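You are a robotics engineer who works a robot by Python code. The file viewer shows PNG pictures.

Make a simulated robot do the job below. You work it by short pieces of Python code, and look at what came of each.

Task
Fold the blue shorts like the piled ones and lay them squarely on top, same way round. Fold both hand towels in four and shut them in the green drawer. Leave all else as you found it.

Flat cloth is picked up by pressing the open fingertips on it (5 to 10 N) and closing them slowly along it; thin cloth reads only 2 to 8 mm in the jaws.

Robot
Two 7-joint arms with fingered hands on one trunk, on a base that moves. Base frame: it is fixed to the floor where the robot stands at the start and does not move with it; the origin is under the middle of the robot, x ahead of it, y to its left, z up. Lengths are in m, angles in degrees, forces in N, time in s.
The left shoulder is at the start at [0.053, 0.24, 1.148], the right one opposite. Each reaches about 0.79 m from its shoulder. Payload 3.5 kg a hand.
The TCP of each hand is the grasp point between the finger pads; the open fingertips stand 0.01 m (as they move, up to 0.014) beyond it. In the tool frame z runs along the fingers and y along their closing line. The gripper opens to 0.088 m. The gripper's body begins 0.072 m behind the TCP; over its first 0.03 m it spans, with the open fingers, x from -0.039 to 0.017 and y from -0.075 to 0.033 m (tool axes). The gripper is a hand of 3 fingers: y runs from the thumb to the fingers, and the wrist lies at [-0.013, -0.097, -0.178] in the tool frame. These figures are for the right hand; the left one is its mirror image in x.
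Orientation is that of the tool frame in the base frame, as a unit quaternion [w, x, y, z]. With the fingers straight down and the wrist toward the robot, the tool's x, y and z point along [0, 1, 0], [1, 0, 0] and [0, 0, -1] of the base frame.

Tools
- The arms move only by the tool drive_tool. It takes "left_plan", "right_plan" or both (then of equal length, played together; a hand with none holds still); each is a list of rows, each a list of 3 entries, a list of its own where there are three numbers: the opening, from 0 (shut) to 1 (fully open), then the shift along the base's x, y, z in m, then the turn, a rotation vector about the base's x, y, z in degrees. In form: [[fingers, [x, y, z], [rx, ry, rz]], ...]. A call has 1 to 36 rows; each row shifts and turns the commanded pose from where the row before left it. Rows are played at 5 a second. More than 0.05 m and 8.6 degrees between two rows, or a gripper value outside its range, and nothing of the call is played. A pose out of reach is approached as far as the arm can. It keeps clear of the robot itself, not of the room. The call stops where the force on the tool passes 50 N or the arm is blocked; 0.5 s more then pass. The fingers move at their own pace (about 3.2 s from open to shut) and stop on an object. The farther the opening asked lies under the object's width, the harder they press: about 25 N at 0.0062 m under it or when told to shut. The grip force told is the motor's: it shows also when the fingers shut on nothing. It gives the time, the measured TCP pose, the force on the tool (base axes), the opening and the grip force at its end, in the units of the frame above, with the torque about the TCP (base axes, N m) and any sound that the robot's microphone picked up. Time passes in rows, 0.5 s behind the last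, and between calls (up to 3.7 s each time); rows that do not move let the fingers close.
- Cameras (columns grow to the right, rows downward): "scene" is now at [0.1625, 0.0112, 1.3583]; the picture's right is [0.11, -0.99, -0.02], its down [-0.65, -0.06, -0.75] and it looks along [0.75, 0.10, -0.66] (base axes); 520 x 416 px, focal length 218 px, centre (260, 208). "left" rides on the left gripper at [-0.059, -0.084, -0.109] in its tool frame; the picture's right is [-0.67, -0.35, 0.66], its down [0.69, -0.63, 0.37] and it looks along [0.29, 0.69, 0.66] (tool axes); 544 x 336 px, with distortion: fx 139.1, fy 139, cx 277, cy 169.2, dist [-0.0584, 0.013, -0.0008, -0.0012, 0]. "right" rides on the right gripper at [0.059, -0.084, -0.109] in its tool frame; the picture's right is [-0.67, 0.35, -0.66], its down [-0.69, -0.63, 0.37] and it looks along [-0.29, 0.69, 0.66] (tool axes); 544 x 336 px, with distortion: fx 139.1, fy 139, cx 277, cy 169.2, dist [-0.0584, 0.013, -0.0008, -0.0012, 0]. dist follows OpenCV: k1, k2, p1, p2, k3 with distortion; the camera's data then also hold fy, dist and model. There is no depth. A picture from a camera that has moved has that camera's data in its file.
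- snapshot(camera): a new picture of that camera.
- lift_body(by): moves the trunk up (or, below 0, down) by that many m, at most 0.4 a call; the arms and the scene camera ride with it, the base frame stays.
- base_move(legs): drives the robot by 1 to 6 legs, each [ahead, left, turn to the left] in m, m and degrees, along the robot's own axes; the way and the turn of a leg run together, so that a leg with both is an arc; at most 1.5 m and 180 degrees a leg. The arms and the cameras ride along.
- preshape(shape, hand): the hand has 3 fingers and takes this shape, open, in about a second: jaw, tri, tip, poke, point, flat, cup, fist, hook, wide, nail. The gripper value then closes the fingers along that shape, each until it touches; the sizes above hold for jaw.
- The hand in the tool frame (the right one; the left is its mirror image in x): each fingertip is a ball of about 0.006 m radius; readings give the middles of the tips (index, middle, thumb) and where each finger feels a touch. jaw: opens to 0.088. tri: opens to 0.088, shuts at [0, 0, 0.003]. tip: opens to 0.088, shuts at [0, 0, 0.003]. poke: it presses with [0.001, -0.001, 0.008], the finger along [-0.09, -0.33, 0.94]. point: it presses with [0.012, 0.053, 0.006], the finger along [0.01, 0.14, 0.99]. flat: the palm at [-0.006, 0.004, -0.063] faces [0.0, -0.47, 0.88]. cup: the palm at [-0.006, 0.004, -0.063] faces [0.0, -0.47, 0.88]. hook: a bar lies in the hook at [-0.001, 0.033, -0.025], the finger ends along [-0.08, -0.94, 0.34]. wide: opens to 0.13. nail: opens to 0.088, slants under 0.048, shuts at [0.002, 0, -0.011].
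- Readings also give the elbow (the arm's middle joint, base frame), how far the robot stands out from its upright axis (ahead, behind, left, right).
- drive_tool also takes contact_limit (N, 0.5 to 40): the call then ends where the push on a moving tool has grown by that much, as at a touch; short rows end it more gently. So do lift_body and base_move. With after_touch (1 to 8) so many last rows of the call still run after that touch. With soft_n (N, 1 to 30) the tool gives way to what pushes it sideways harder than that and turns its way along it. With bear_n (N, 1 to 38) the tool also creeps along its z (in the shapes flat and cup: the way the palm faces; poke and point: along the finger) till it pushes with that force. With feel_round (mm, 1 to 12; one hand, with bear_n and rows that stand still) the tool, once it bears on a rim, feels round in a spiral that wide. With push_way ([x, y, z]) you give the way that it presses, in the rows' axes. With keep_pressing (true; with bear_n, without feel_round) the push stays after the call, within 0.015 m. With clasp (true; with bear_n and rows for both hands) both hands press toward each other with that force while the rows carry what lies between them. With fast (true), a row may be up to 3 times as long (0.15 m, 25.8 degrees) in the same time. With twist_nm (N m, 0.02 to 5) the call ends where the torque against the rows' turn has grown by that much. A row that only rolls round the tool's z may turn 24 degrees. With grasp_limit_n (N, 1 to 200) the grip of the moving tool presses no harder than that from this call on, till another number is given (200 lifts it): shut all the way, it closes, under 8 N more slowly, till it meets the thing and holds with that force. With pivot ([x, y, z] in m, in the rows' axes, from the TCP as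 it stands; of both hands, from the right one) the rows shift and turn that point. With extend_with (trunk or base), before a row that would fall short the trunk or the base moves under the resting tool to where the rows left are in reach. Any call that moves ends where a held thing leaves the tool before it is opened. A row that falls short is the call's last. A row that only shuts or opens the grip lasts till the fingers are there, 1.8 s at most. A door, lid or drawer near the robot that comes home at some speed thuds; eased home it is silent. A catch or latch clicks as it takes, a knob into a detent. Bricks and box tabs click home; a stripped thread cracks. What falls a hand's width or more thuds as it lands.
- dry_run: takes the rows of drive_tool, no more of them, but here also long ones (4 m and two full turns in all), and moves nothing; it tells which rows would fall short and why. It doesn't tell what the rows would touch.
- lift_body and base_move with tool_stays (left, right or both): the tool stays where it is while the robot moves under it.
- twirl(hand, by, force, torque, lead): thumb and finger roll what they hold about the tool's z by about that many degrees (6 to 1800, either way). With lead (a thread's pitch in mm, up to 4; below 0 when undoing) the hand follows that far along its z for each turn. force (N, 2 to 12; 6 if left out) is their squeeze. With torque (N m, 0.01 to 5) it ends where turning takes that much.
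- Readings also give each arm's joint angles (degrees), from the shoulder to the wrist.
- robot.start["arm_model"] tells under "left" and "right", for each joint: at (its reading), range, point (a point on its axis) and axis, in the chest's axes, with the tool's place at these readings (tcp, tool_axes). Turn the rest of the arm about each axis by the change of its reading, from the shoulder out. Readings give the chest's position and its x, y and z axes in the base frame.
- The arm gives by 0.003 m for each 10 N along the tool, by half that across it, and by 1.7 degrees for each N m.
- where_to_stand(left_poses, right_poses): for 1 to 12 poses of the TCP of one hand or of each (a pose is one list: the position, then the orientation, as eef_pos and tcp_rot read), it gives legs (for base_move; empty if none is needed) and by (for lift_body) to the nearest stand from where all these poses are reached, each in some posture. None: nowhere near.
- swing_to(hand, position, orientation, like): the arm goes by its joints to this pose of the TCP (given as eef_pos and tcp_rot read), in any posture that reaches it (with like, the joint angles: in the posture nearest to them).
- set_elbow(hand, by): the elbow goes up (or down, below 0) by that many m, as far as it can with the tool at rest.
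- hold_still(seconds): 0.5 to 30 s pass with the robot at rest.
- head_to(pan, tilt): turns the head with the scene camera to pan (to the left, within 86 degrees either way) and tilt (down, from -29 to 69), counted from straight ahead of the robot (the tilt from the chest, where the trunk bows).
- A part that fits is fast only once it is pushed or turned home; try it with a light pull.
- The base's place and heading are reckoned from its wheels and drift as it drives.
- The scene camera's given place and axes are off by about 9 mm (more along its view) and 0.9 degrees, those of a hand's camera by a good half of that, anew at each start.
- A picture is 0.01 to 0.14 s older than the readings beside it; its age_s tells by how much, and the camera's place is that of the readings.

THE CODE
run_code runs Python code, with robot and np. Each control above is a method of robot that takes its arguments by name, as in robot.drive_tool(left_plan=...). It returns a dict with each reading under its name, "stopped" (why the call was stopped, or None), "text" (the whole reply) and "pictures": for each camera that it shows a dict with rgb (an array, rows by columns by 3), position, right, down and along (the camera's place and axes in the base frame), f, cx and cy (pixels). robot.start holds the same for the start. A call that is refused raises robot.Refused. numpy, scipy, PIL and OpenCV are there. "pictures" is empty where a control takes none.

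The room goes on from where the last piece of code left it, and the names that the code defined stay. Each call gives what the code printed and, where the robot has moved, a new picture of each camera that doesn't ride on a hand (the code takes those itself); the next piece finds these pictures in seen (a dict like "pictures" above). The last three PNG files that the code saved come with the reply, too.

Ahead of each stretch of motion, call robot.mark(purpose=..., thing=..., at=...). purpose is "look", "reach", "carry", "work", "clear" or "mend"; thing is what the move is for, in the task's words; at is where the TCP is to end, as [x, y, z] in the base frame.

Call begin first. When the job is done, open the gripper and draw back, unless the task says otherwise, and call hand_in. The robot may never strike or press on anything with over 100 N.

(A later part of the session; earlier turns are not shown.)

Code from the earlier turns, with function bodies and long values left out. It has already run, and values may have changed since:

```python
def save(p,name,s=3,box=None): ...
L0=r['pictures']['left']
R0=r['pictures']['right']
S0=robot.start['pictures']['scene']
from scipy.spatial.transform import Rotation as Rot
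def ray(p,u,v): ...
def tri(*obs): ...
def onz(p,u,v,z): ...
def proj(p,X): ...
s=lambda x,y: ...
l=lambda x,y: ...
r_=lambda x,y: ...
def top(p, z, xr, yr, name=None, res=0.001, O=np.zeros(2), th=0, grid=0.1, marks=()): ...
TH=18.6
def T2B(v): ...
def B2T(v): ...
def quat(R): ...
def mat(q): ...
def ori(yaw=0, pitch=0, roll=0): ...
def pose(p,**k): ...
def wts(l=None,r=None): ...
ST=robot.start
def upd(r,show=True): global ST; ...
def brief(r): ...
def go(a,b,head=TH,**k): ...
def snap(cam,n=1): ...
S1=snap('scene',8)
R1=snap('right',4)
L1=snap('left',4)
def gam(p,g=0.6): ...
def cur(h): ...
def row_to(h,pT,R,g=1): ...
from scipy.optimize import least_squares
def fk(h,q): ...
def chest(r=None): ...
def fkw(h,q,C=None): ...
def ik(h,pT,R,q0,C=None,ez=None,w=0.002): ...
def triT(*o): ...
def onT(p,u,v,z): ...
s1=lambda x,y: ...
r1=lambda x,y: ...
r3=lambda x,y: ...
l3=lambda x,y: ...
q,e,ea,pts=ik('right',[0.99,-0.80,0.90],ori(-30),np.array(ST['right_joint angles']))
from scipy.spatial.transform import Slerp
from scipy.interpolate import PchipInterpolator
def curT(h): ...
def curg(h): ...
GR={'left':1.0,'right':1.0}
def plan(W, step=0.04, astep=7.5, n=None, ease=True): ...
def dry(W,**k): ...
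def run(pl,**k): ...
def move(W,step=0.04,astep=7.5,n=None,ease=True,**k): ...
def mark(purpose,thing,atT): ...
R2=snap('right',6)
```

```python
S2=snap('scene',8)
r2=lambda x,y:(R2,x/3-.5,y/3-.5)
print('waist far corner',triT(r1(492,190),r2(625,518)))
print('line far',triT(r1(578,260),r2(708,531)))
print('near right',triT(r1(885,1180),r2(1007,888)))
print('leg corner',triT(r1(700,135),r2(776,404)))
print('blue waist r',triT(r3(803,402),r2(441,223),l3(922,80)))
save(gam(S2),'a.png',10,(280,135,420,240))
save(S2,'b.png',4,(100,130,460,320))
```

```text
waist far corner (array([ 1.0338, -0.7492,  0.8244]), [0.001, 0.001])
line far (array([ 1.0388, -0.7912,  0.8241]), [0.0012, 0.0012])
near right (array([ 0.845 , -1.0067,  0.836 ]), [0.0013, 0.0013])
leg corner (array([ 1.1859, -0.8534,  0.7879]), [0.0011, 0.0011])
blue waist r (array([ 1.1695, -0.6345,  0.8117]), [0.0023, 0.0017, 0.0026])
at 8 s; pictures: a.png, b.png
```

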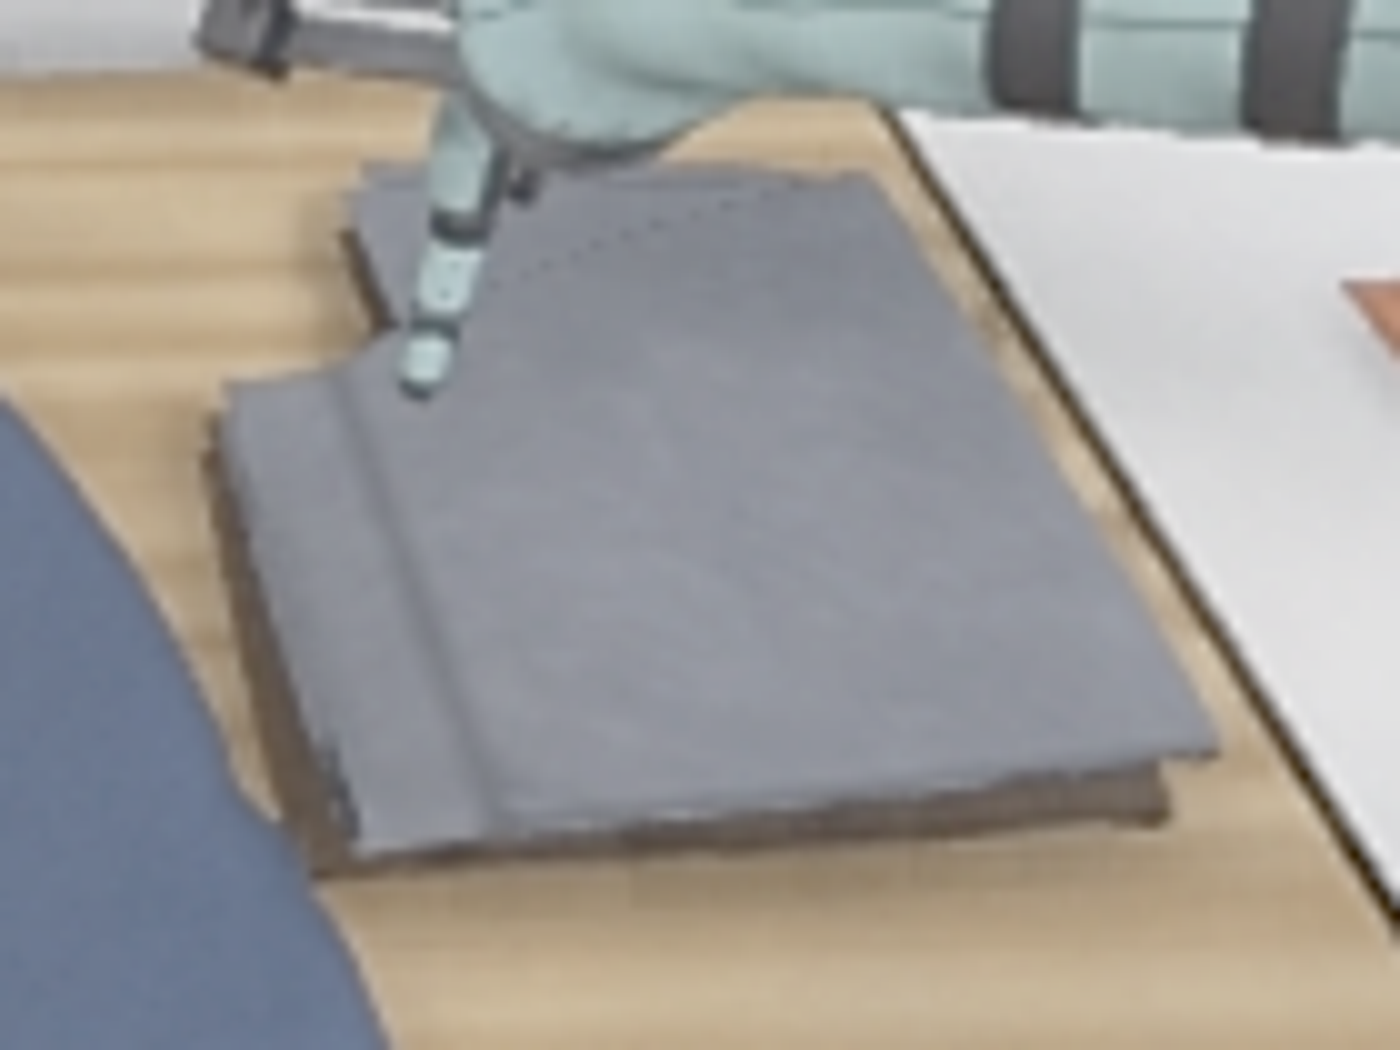

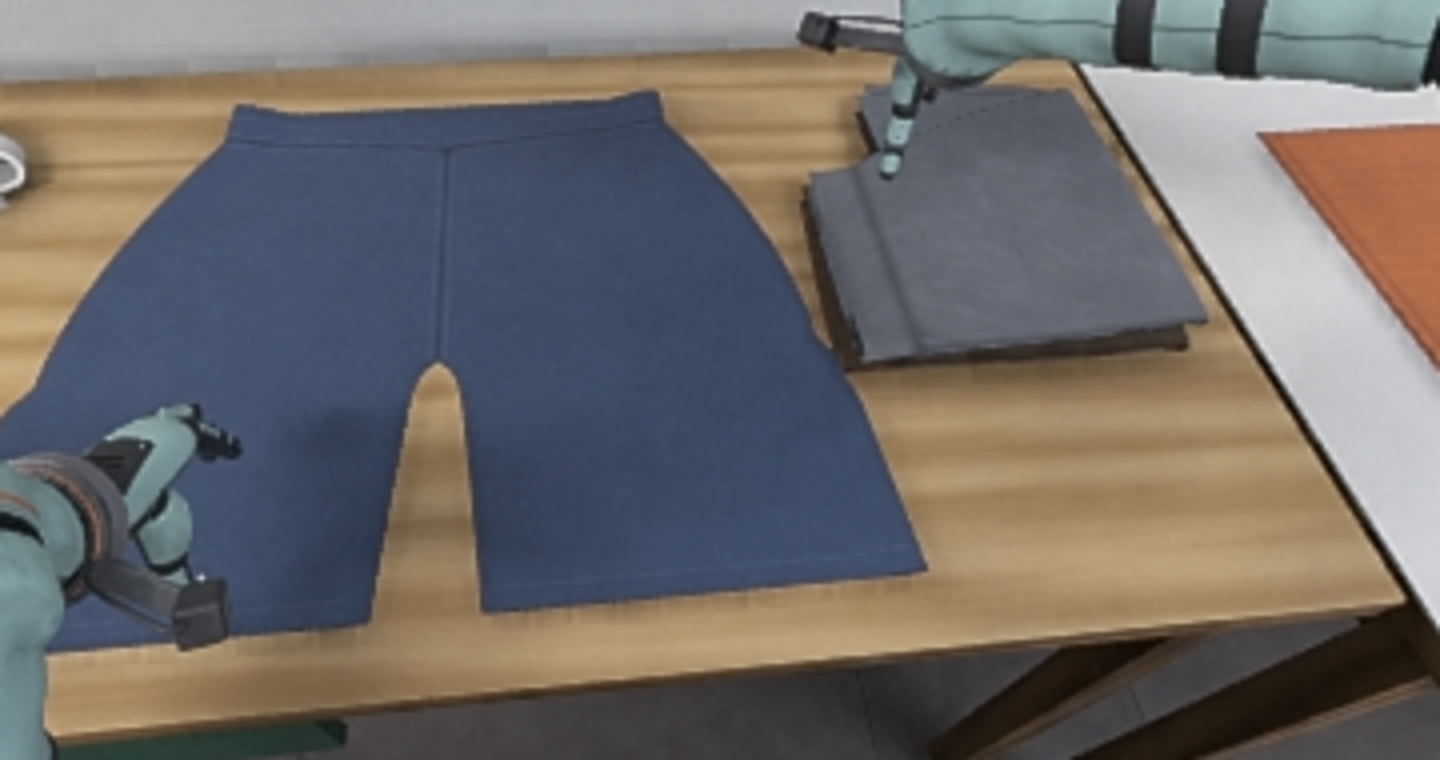

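```python
s4=lambda x,y:(S2,100+x/4-.5,130+y/4-.5)
s10=lambda x,y:(S2,280+x/10-.5,135+y/10-.5)
OB={
'wl':[s4(236,105),r3(527,89),l3(700,360),s(531,205),r_(798,190),l(722,222)],
'wr':[s4(657,91),r3(803,402),l3(922,80),r2(441,223),s(872,171),r_(938,338)],
'T':[s4(447,150),r3(637,277),l3(825,256)],
'cr':[s4(438,362),r3(372,383),l3(946,325),s(810,346),r_(856,370),l(885,80)],
'hil':[s4(370,623),l3(1164,578),s(865,491),r_(823,451),l(990,31)],
'hir':[s4(483,612),l3(1353,436)],
'hol':[l3(692,902),s(498,551),r_(579,279),l(838,275)],
'pw':[s10(226,382),r1(492,190),r2(625,518)],
'pl':[s10(335,370),r1(578,260),r2(708,531)],
'pnr':[s10(1218,750),r1(885,1180),r2(1007,888)],
'pleg':[s10(364,163),r2(776,404)],
'or':[s10(1342,283),r3(1043,733),s(1367,158)],
'hl':[s(432,735),r_(430,352),l(903,400)],
'hr':[s(600,705),r_(578,430),l(972,292)],
'dbr':[s(806,662),r_(724,506),l(1053,192)],
}
camof={id(S0):('scene',0),id(S1):('scene',1),id(S2):('scene',1),id(L0):('left',0),id(L1):('left',1),id(R0):('right',0),id(R1):('right',1),id(R2):('right',1)}
def corr(p,c):
    q=dict(p);M=np.array([p['right'],p['down'],p['along']]).T
    q['position']=np.array(p['position'])+M@c[:3];M2=M@Rot.from_rotvec(c[3:6]).as_matrix()
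    q['right'],q['down'],q['along']=M2.T;return q
names=list(OB);X0=np.array([tri(*OB[n])[0] for n in names])
tipsobs=[]
def tipw(h,r,i): return np.array(r[h+'_eef_pos'])+mat(r[h+'_tcp_rot'])@np.array(r[h+'_fingertips'][i])
st=robot.start
for i,(x,y) in enumerate([(857,487),(877,511),(748,738)]): tipsobs.append((r_(x,y),tipw('right',st,i),1.0))
for i,(x,y) in enumerate([(812,493),(791,516),(925,745)]): tipsobs.append((l(x,y),tipw('left',st,i),1.0))
tipsobs.append((s10(420,378),tipw('right',ST,2),1.5))
tipsobs.append((s1(208,585),None,0))
tipsobs.append((s(981,698),tipw('right',st,2),1.0))
tipsobs=[t for t in tipsobs if t[1] is not None]
ci={'scene':0,'left':1,'right':2}
def res(v):
    C=v[:18].reshape(3,6);dr=v[18:21];X=v[21:].reshape(-1,3);e=[]
    for n,x in zip(names,X):
        for p,u,w in OB[n]:
            c,k=camof[id(p)];xx=x
            if k==0: xx=Rot.from_euler('z',dr[2]).apply(x)+[dr[0],dr[1],0]
            e+=list((proj(corr(p,C[ci[c]]),xx)[0,:2]-[u,w])/0.6)
    for (p,u,w),x,wt in tipsobs:
        e+=list((proj(corr(p,C[ci[camof[id(p)][0]]]),x)[0,:2]-[u,w])*wt)
    e+=list(C[0,:3]/0.007)+list(C[0,3:]/0.011)+list((C[1:,:3]/0.004).ravel())+list((C[1:,3:]/0.006).ravel())+list(dr/[0.02,0.02,0.02])
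    zz=[X[names.index(n),2] for n in ('T','cr','hil','hir','hol')];e+=list((np.array(zz)-np.mean(zz))/0.001)
    return e
sol=least_squares(res,np.r_[np.zeros(21),X0.ravel()],loss='soft_l1')
CAL=sol.x[:18].reshape(3,6);print(CAL.round(4),sol.x[18:21],np.std(sol.fun),np.abs(sol.fun).max())
for n,x in zip(names,sol.x[21:].reshape(-1,3)):print(n,B2T(x).round(4))
def snap(cam,n=3):
    ps=[robot.snapshot(camera=cam)['pictures'][cam] for i in range(n)]
    p=dict(ps[-1]);p['rgb']=np.mean([q['rgb'].astype(float) for q in ps],0).round().astype('u1');return corr(p,CAL[ci[cam]])
zt=sol.x[21:].reshape(-1,3)[names.index('cr'),2]
top(corr(S2,CAL[0]),zt,(0.55,1.25),(-1.1,0.3),'a.png',th=TH,grid=0.05)
```

```text
[[-0.0022  0.0013 -0.0027  0.0237  0.016   0.0137]
 [-0.002   0.0029  0.0112  0.0062  0.0033 -0.0012]
 [ 0.0001  0.0012  0.0082 -0.0036  0.0001  0.0059]] [ 0.00674461 -0.00311706  0.00137312] 0.8402954281795444 5.079463283443697
wl [ 1.1818 -0.2492  0.8124]
wr [ 1.1803 -0.6399  0.8003]
T [ 1.124  -0.4375  0.795 ]
cr [ 0.8868 -0.436   0.7947]
hil [ 0.6965 -0.3995  0.7949]
hir [ 0.6956 -0.4689  0.7951]
hol [ 0.6992 -0.1141  0.7976]
pw [ 1.0368 -0.7537  0.8189]
pl [ 1.0419 -0.7956  0.8175]
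pnr [ 0.8461 -1.01    0.8286]
pleg [ 1.1459 -0.8324  0.8224]
or [ 1.0647 -1.1921  0.8019]
hl [ 0.6201 -0.0475  0.7103]
hr [ 0.6201 -0.1705  0.7077]
dbr [ 0.6577 -0.3553  0.6494]
at 8 s; pictures: a.png
```

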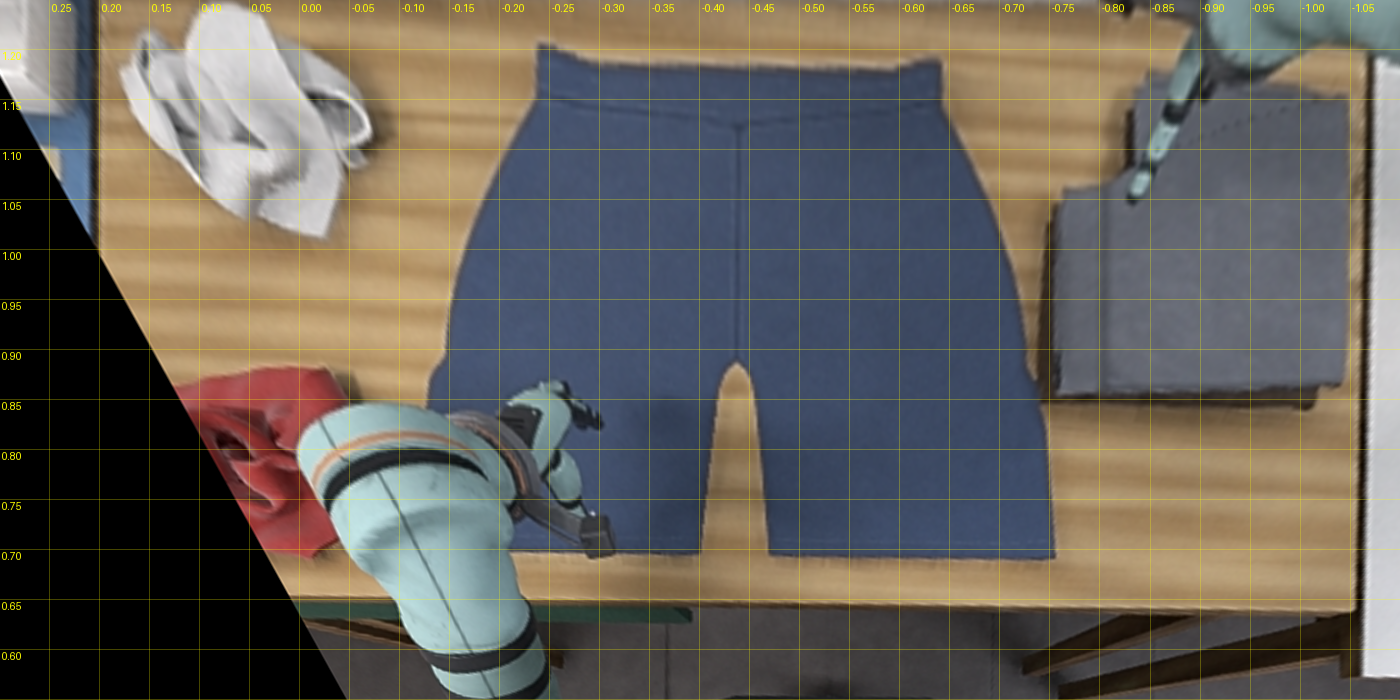

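```python
def baseT():
    x,y,h=ST['robot x, y, heading'];return np.r_[B2T([x,y]),h-TH]
def emu(base,pT,R):
    # pose meant for a robot at base (a,b,heading in table axes) -> same pose relative to the robot as it stands
    c=baseT();Z=Rot.from_euler('z',c[2]-base[2],degrees=True).as_matrix()
    return Z@(np.array(pT,float)-[base[0],base[1],0])+[c[0],c[1],0],Z@R
def dryemu(L=None,Rr=None):
    out={}
    for h,seq in (('left',L),('right',Rr)):
        if not seq: continue
        p,R0=cur(h);rows=[]
        for base,pT,R in seq:
            q,R=emu(base,pT,R);q=T2B(q)
            rows.append([1,[float(v) for v in q-p],[float(v) for v in Rot.from_matrix(R@R0.T).as_rotvec(degrees=True)]]);p,R0=q,R
        out[h+'_plan']=rows
    t=robot.dry_run(**out)['text'];print(' | '.join(x for x in t.split('\n') if 'fingertips' not in x))
def tilt(R,deg,axis='a'):
    ax=T2B([1,0,0]) if axis=='a' else T2B([0,1,0])
    return Rot.from_rotvec(ax*np.radians(deg)).as_matrix()@R
print(B2T(tilt(ori(45),30)[:,2]))
for hd,a0,b0,sh in [(30,0.385,-0.33,0.27),(25,0.39,-0.31,0.27),(25,0.39,-0.33,0.27),(20,0.40,-0.31,0.27)]:
    B0=(a0,b0,hd);B1=(a0,b0-sh,hd);print(B0)
    dryemu([(B0,[0.72,-0.145,0.9],ori(-40)),(B0,[0.72,-0.145,0.805],ori(-40)),(B0,[0.72,-0.30,0.96],ori(-45)),(B1,[0.72,-0.65,0.89],ori(-55)),(B1,[0.72,-0.73,0.82],ori(-60))],
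           [(B0,[1.10,-0.27,0.9],ori(35)),(B0,[1.135,-0.265,0.805],ori(35)),(B0,[1.135,-0.30,0.89],ori(35)),(B1,[1.135,-0.59,0.86],tilt(ori(35),25)),(B1,[1.135,-0.615,0.82],tilt(ori(35),35))])
```

```text
[ 0.         0.5       -0.8660254]
(0.385, -0.33, 30)
every row is in reach
(0.39, -0.31, 25)
every row is in reach
(0.39, -0.33, 25)
every row is in reach
(0.4, -0.31, 20)
every row is in reach
at 8 s; pictures: scene
```

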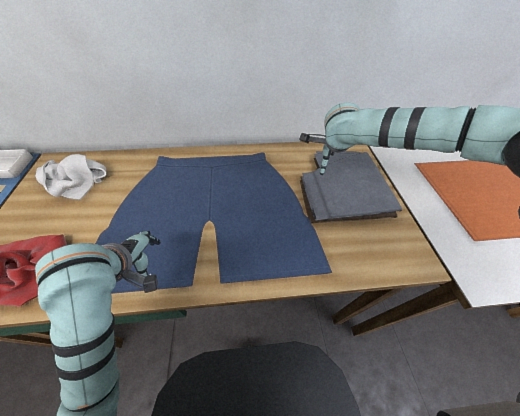

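```python
for B in [(0.38,-0.90,28),(0.38,-0.95,28),(0.36,-1.0,28),(0.36,-1.0,40)]:
  for yl,yr in ((30,75),(60,75)):
    print(B,yl,yr,end=': ')
    dryemu([(B,[0.865,-0.78,1.10],ori(yl)),(B,[0.865,-0.92,0.97],ori(yl)),(B,[0.865,-1.01,0.85],ori(yl))],
           [(B,[1.10,-0.78,1.10],tilt(ori(yr),25)),(B,[1.10,-0.92,0.97],tilt(ori(yr),25)),(B,[1.10,-1.01,0.85],tilt(ori(yr),25))])
```

```text
(0.38, -0.9, 28) 30 75: left hand would fall short: row 2, 3 (row 2: the arm would meet the robot's body; short by 0.031 m and 0.0 degrees; no clear posture reaches the last pose from here; it does with the base 0.0 m ahead and -0.2 to the left; with extend_with the robot looks for a place from which the rows are in reach)
(0.38, -0.9, 28) 60 75: left hand would fall short: row 2, 3 (row 2: the arm would meet the robot's body; short by 0.131 m and 0.0 degrees; no clear posture reaches the last pose from here; it does with the base 0.0 m ahead and -0.3 to the left; with extend_with the robot looks for a place from which the rows are in reach)
(0.38, -0.95, 28) 30 75: left hand would fall short: row 3 (row 3: the arm would meet the robot's body; short by 0.103 m and 0.0 degrees; no clear posture reaches the last pose from here; it does with the base -0.071 m ahead and -0.071 to the left; it does with the tool turned by [-28.0, -10.0, 0.0] degrees about the base axes; with extend_with the robot looks for a place from which the rows are in reach)
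(0.38, -0.95, 28) 60 75: left hand would fall short: row 2, 3 (row 2: the arm would meet the robot's body; short by 0.046 m and 0.0 degrees; no clear posture reaches the last pose from here; it does with the base -0.141 m ahead and -0.141 to the left and the trunk moved by -0.15; with extend_with the robot looks for a place from which the rows are in reach)
(0.36, -1.0, 28) 30 75: left hand would fall short: row 3 (row 3: the arm would meet the robot's body; short by 0.038 m and 0.0 degrees; no clear posture reaches the last pose from here; it does with the base -0.071 m ahead and -0.071 to the left; it does with the tool turned by [-14.0, -5.0, 0.0] degrees about the base axes; with extend_with the robot looks for a place from which the rows are in reach) | right hand would fall short: row 1 (row 1: the arm is stretched; short by 0.008 m and 2.0 degrees; another posture of the arm reaches the last pose; with extend_with the robot looks for a place from which the rows are in reach)
(0.36, -1.0, 28) 60 75: left hand would fall short: row 3 (row 3: the arm would meet the robot's body; short by 0.141 m and 0.0 degrees; no clear posture reaches the last pose from here; it does with the base 0.0 m ahead and -0.1 to the left; it does with the tool turned by [-30.0, -3.0, 0.0] degrees about the base axes; with extend_with the robot looks for a place from which the rows are in reach) | right hand would fall short: row 1 (row 1: the arm is stretched; short by 0.008 m and 2.0 degrees; another posture of the arm reaches the last pose; with extend_with the robot looks for a place from which the rows are in reach)
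(0.36, -1.0, 40) 30 75: left hand would fall short: row 2, 3 (row 2: the arm would meet the robot's body; short by 0.033 m and 0.0 degrees; no clear posture reaches the last pose from here; it does with the base 0.0 m ahead and -0.1 to the left; with extend_with the robot looks for a place from which the rows are in reach)
(0.36, -1.0, 40) 60 75: left hand would fall short: row 2, 3 (row 2: the arm would meet the robot's body; short by 0.166 m and 0.0 degrees; no clear posture reaches the last pose from here; it does with the base 0.0 m ahead and -0.2 to the left; with extend_with the robot looks for a place from which the rows are in reach)
at 8 s; pictures: scene
```

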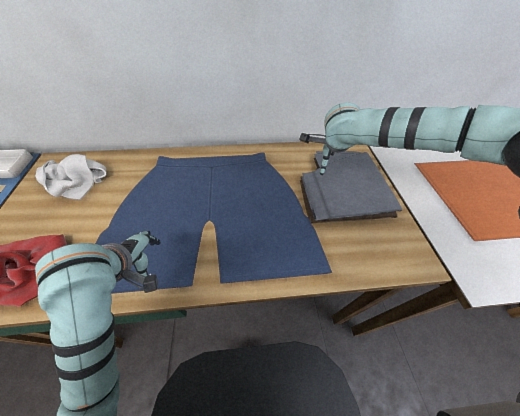

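```python
import io,contextlib,re
def dq(L=None,Rr=None):
    f=io.StringIO()
    with contextlib.redirect_stdout(f): dryemu(L,Rr)
    t=f.getvalue().strip()
    if t.startswith('every'): return 'ok'
    return ';'.join('%s r%s %s %s'%(m[0][0],m[1],m[2][-12:],m[3]) for m in re.findall(r'(left|right) hand would fall short: row ([\d, ]+) \(row \d+: ([^;]*); short by ([\d.]+)',t)) or t[:150]
for B in [(0.39,-0.92,15),(0.38,-0.98,15),(0.36,-1.0,20),(0.35,-1.05,25),(0.33,-1.1,30)]:
  for yl in (-10,10,30,50):
    print(B,yl,dq([(B,[0.865,-0.80,1.10],ori(yl)),(B,[0.865,-0.92,0.97],ori(yl)),(B,[0.865,-1.0,0.85],ori(yl))],
           [(B,[1.10,-0.80,1.10],tilt(tilt(ori(60),25),-15,'b')),(B,[1.10,-0.92,0.97],tilt(tilt(ori(60),25),-15,'b')),(B,[1.10,-1.0,0.85],tilt(tilt(ori(60),25),-15,'b'))]))
```

```text
(0.39, -0.92, 15) -10 ok
(0.39, -0.92, 15) 10 ok
(0.39, -0.92, 15) 30 ok
(0.39, -0.92, 15) 50 l r3 robot's body 0.071
(0.38, -0.98, 15) -10 ok
(0.38, -0.98, 15) 10 ok
(0.38, -0.98, 15) 30 ok
(0.38, -0.98, 15) 50 ok
(0.36, -1.0, 20) -10 ok
(0.36, -1.0, 20) 10 ok
(0.36, -1.0, 20) 30 ok
(0.36, -1.0, 20) 50 l r3 robot's body 0.012
(0.35, -1.05, 25) -10 ok
(0.35, -1.05, 25) 10 ok
(0.35, -1.05, 25) 30 ok
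(0.35, -1.05, 25) 50 ok
(0.33, -1.1, 30) -10 r r1 is stretched 0.02
(0.33, -1.1, 30) 10 r r1 is stretched 0.02
(0.33, -1.1, 30) 30 r r1 is stretched 0.02
(0.33, -1.1, 30) 50 l r3 robot's body 0.012;r r1 is stretched 0.02
at 8 s; pictures: scene
```

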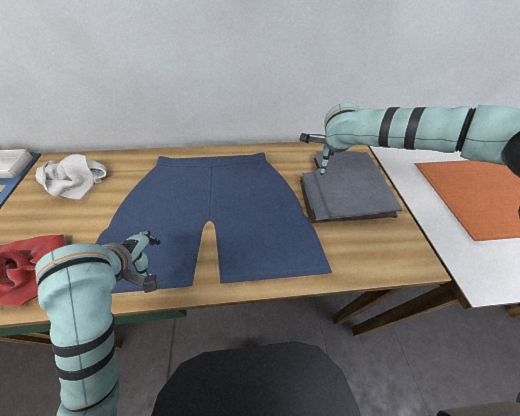

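```python
mark('reach','blue shorts',[1.075,-0.30,0.905])
r=go(0.39,-0.315,TH+25)
r=upd(robot.head_to(pan=-28,tilt=50),False)
S3=snap('scene');R3=snap('right');L3=snap('left')
ZT=0.797
top(S3,ZT,(0.55,1.25),(-1.1,0.3),'a.png',th=TH,grid=0.05)
save(R3,'b.png',3)
top(R3,ZT,(0.8,1.25),(-0.6,0.1),'c.png',th=TH,grid=0.05,res=0.0006)
```

```text
t 9.8 stopped None
left T [0.6343 0.0365 0.8716] F [ 1.7  0.9 -0.9] open 0.0876 grip 0.1 elb [ 0.345 -0.045  0.847] q [6.8, 5.3, -4.4, 143.2, 48.7, -132.4, 56.9]
right T [ 1.0761 -0.2763  0.9062] F [-1.  -1.2  0.4] open 0.0876 grip 0.1 elb [ 0.858 -0.528  1.185] q [91.7, 56.7, -94.7, 84.4, 79.3, -75.1, 111.9]
base [ 0.393 -0.318] 44.5 [0.69, 0.26, 0.32, 0.47]
at 11 s; pictures: scene, a.png, b.png, c.png
```

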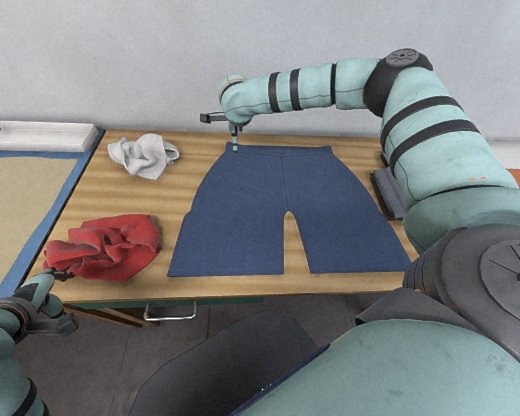

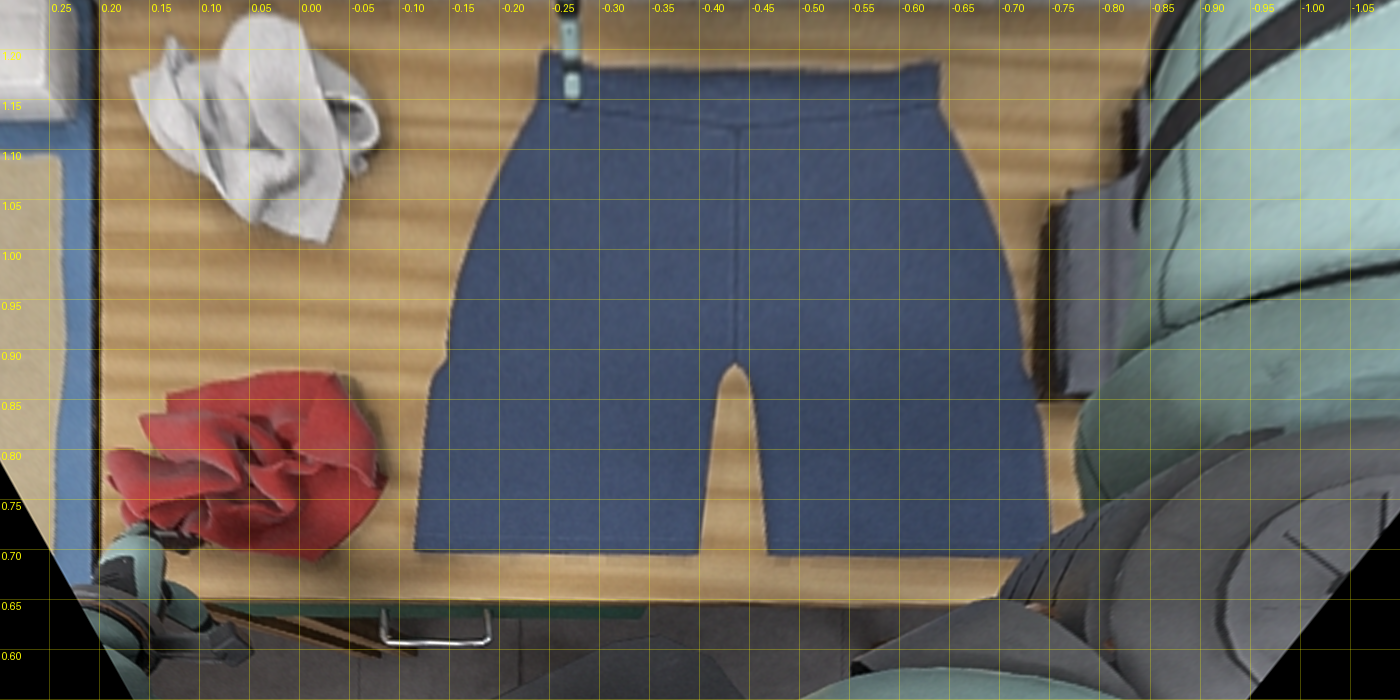

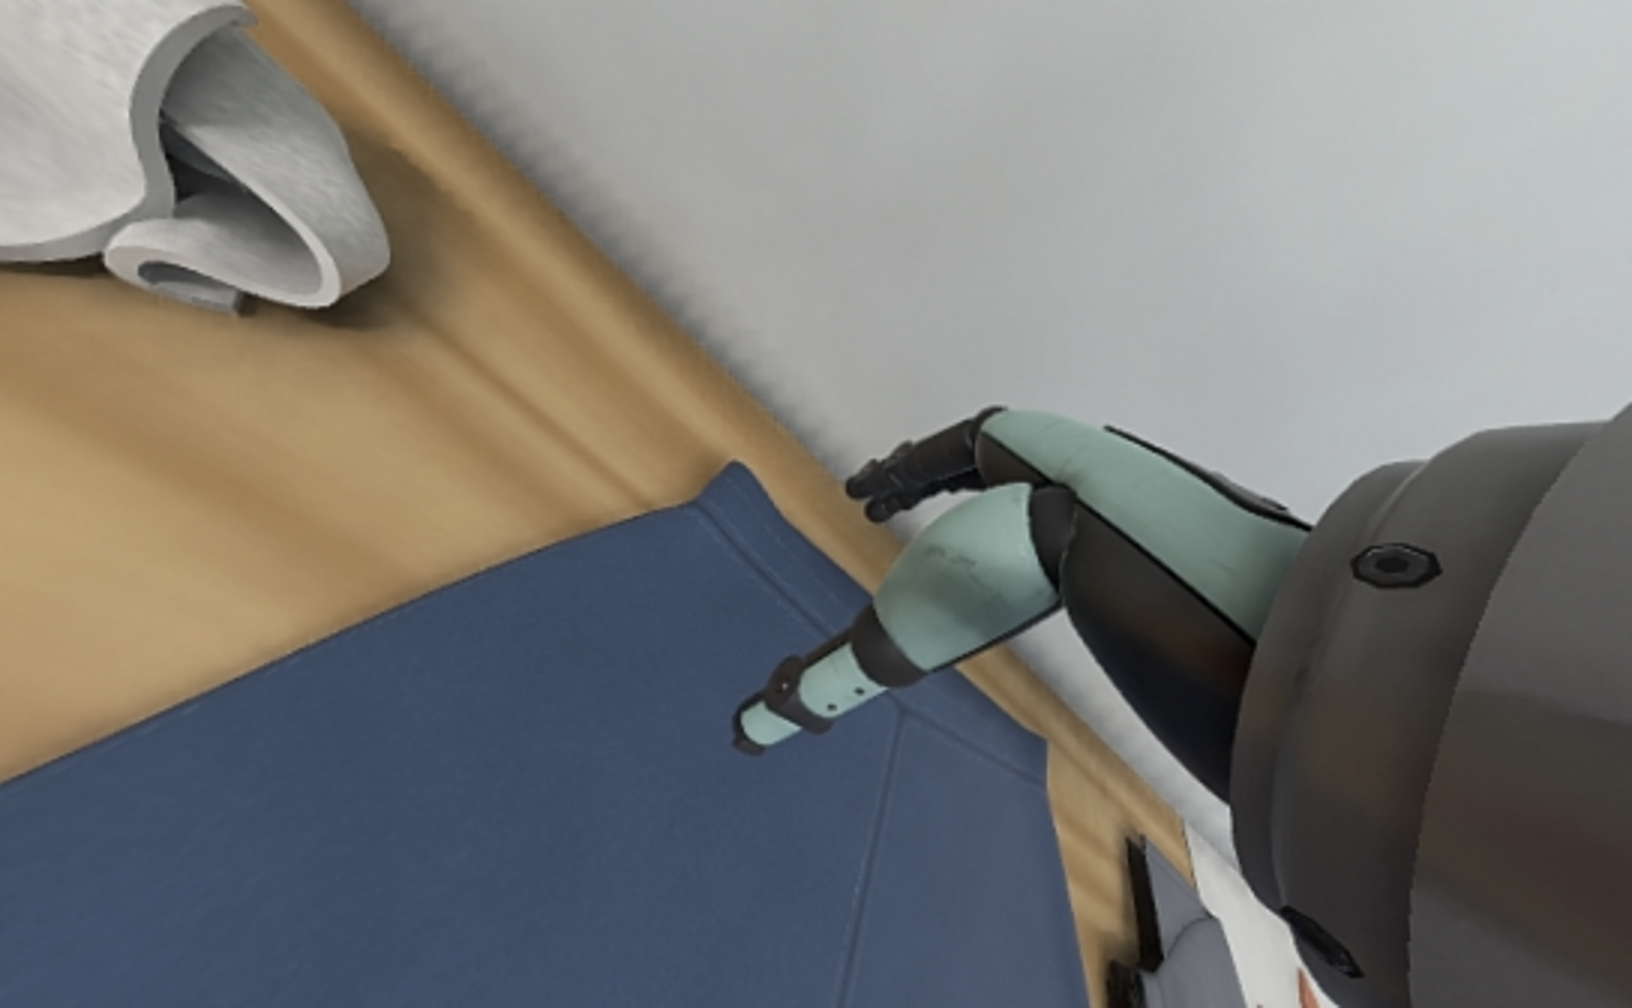

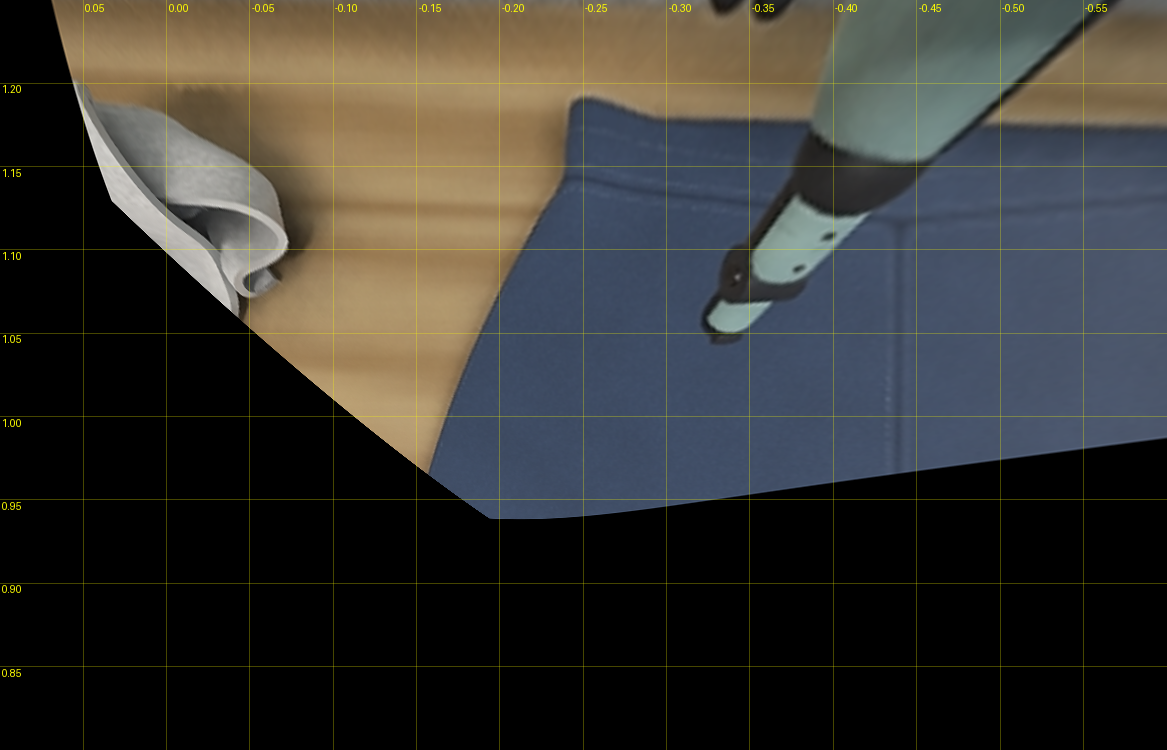

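```python
W={'left':[([0.68,-0.07,0.885],ori(-20),0.7),([0.719,-0.134,0.83],ori(-55),0.38)],
   'right':[([1.11,-0.265,0.875],ori(28),0.7),([1.133,-0.259,0.835],ori(55),0.38)]}
t=dry(W)
print(robot.dry_run(right_plan=[row_to('right',[1.133,-0.259,0.80],ori(55))])['text'])
if t.startswith('every'):
    mark('reach','blue shorts',[1.133,-0.259,0.835])
    r=move(W)
    S4=snap('scene');R4=snap('right');L4=snap('left')
    save(R4,'a.png',3);save(L4,'b.png',3)
    for h in ('left','right'): print([B2T(tipw(h,ST,i)).round(4) for i in range(3)])
```

```text
13 rows: every row is in reach
every row is in reach
right fingertips at the last pose, as now bent (base frame): [[1.165, 0.164, 0.798], [1.179, 0.161, 0.797], [1.142, 0.068, 0.799]]
t 14.7 stopped None
left T [ 0.7182 -0.1331  0.8312] F [ 0.3  0.9 -1.1] open 0.0336 grip 0.1 elb [0.427 0.02  0.875] q [26.2, 13.9, -26.1, 116.4, 82.6, -113.0, 7.2]
right T [ 1.1335 -0.2584  0.8349] F [-1.7  0.8  1.1] open 0.0338 grip 0.1 elb [ 0.853 -0.497  1.091] q [74.1, 44.2, -72.1, 43.2, 114.7, -46.6, -12.1]
   left joints allow a turn about the tool's z of : [250.0, -70.0]
   right joints allow a turn about the tool's z of : [10.0, -10.0]
[array([ 0.7278, -0.1548,  0.8282]), array([ 0.739 , -0.1466,  0.8277]), array([ 0.7046, -0.1133,  0.8284])]
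[array([ 1.1427, -0.2368,  0.8323]), array([ 1.1533, -0.244 ,  0.8316]), array([ 1.1206, -0.2759,  0.8315])]
at 15 s; pictures: scene, a.png, b.png
```

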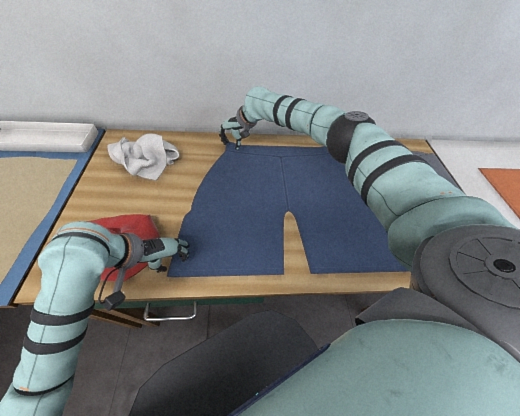

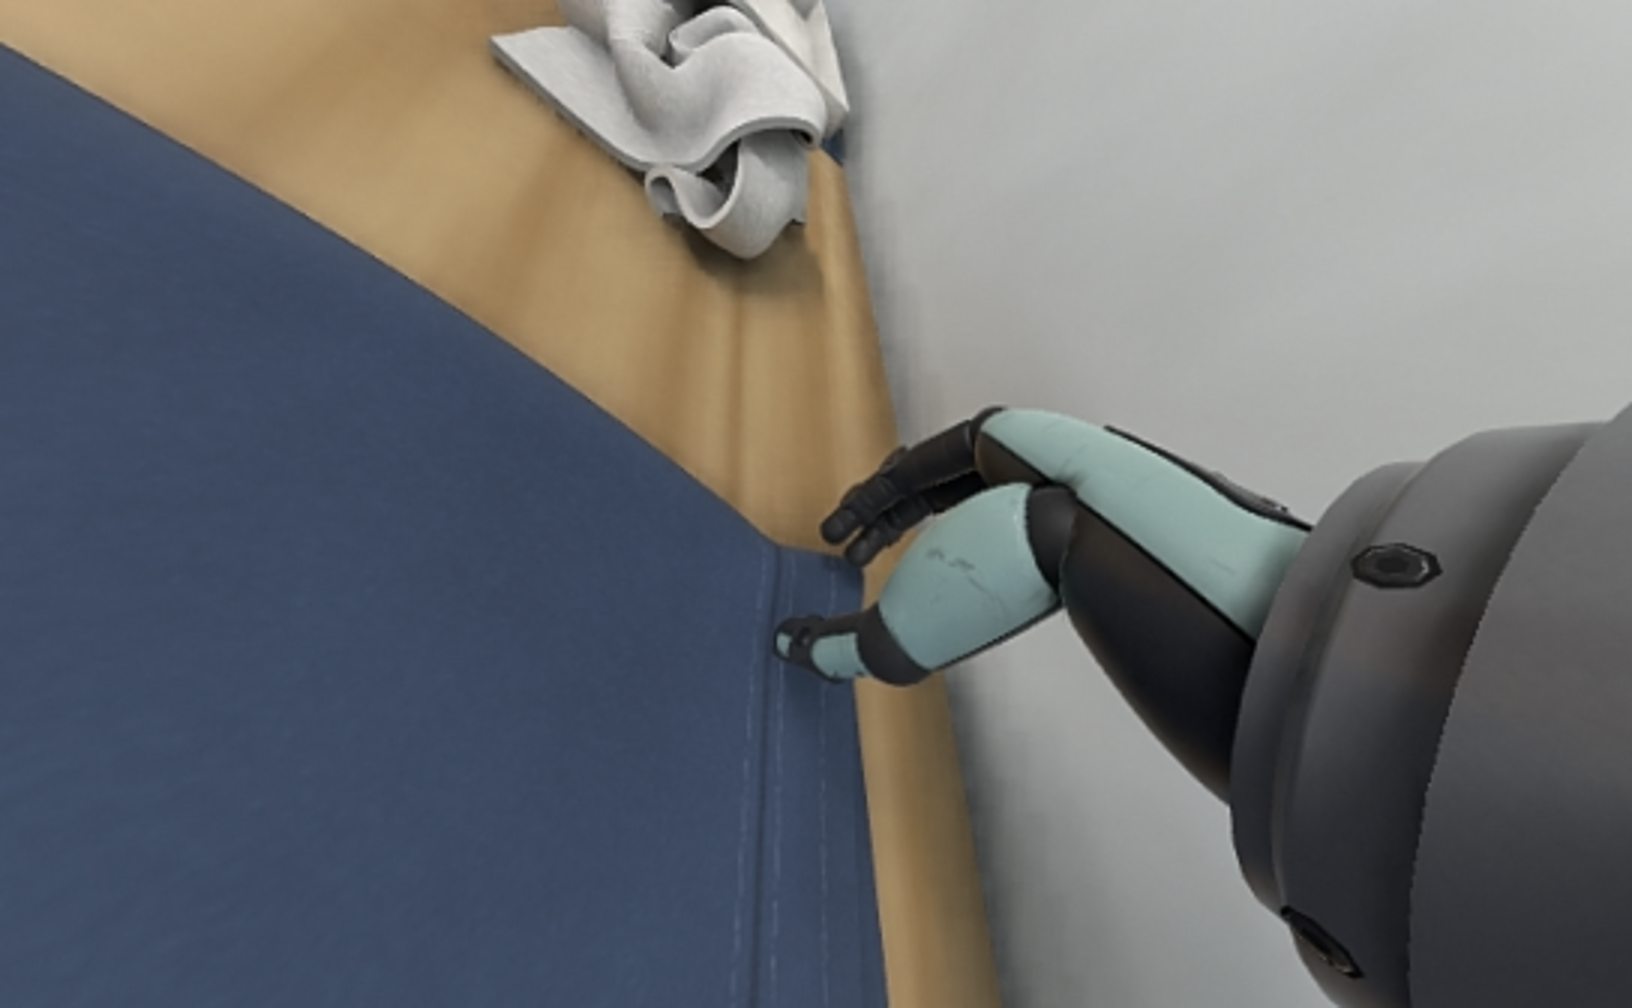

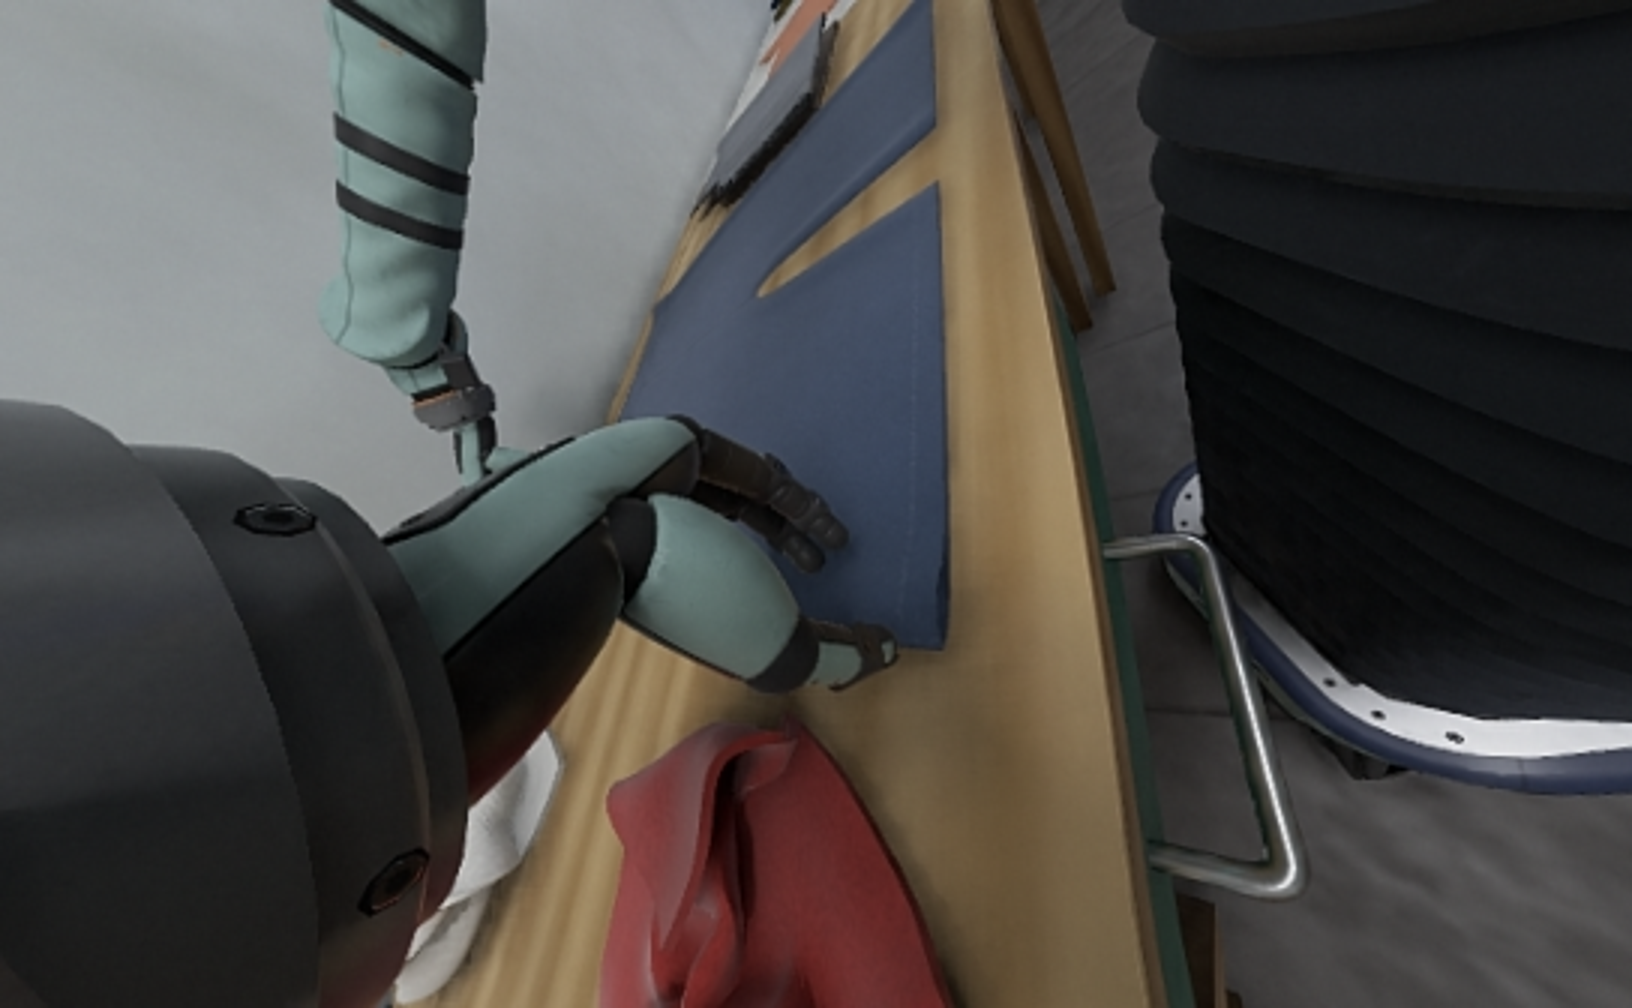

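```python
def still(g,n,d=(0,0,0)): return [[float(g),[float(v) for v in T2B(d)],[0,0,0]] for i in range(n)]
mark('reach','blue shorts',[1.133,-0.259,0.805])
r=run({'left_plan':still(0.38,2,(0,0,-0.005))+still(0.38,6),'right_plan':still(0.38,2,(0,0,-0.007))+still(0.38,6)},bear_n=7)
print(r['text'])
R4=snap('right');L4=snap('left')
save(gam(R4),'a.png',6,(200,120,360,270));save(gam(L4),'b.png',6,(200,120,360,270))
```

```text
t 16.8 stopped None
left T [ 0.7189 -0.1341  0.8112] F [1.7 1.4 9.1] open 0.0315 grip 0.0 elb [0.417 0.013 0.87 ] q [23.8, 13.1, -26.2, 114.1, 79.2, -109.0, 1.8]
right T [ 1.1327 -0.259   0.8175] F [0.1 1.  1.9] open 0.0338 grip 0.1 elb [ 0.849 -0.489  1.079] q [72.6, 42.0, -70.9, 39.9, 114.9, -45.7, -15.1]
   left_mean force : [0.52, 1.61, 4.57]
   right_mean force : [-0.42, 0.93, 1.6]
   left joints allow a turn about the tool's z of : [250.0, -70.0]
   right joints allow a turn about the tool's z of : [10.0, -10.0]
t: 16.8
left_eef_pos: [0.7241, 0.1022, 0.8112]
left_tcp_rot: [0.003, 0.892, 0.452, 0.0]
left_force: [1.2, 1.9, 9.1]
left_mean force: [0.52, 1.61, 4.57]
left_wrist_torque: [-0.21, 0.0, -0.23]
left_opening: 0.0315
left_grip_force: 0.0
left_shape: jaw
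left_fingertips: [[-0.0058, 0.0213, 0.0043], [0.0095, 0.0218, 0.0031], [0.0002, -0.0241, 0.0029]]
left_joint angles: [23.8, 13.1, -26.2, 114.1, 79.2, -109.0, 1.8]
left_elbow: [0.391, 0.145, 0.87]
right_eef_pos: [1.1561, 0.1158, 0.8175]
right_tcp_rot: [-0.001, 0.143, 0.99, 0.0]
right_force: [-0.2, 1.0, 1.9]
right_mean force: [-0.42, 0.93, 1.6]
right_wrist_torque: [-0.17, -0.1, 0.01]
right_opening: 0.0338
right_grip_force: 0.1
right_shape: jaw
right_fingertips: [[0.0049, 0.023, 0.0026], [-0.0079, 0.0232, 0.0033], [0.0005, -0.0217, 0.0034]]
right_joint angles: [72.6, 42.0, -70.9, 39.9, 114.9, -45.7, -15.1]
right_elbow: [0.961, -0.193, 1.079]
left joints allow a turn about the tool's z of: [250.0, -70.0]
right joints allow a turn about the tool's z of: [10.0, -10.0]
trunk travel left (down, up): [-0.229, 0.226]
robot x, y, heading: [0.4736, -0.1762, 44.5]
stands out: [0.75, 0.26, 0.35, 0.42]
chest position: [0.482, -0.1663, 1.1523]
chest axes: [[0.7073, 0.6934, -0.1376], [-0.7, 0.7142, 0.0007], [0.0988, 0.0959, 0.9905]]
head pan, tilt: [-28.1, 50.0]
at 17 s; pictures: scene, a.png, b.png
```

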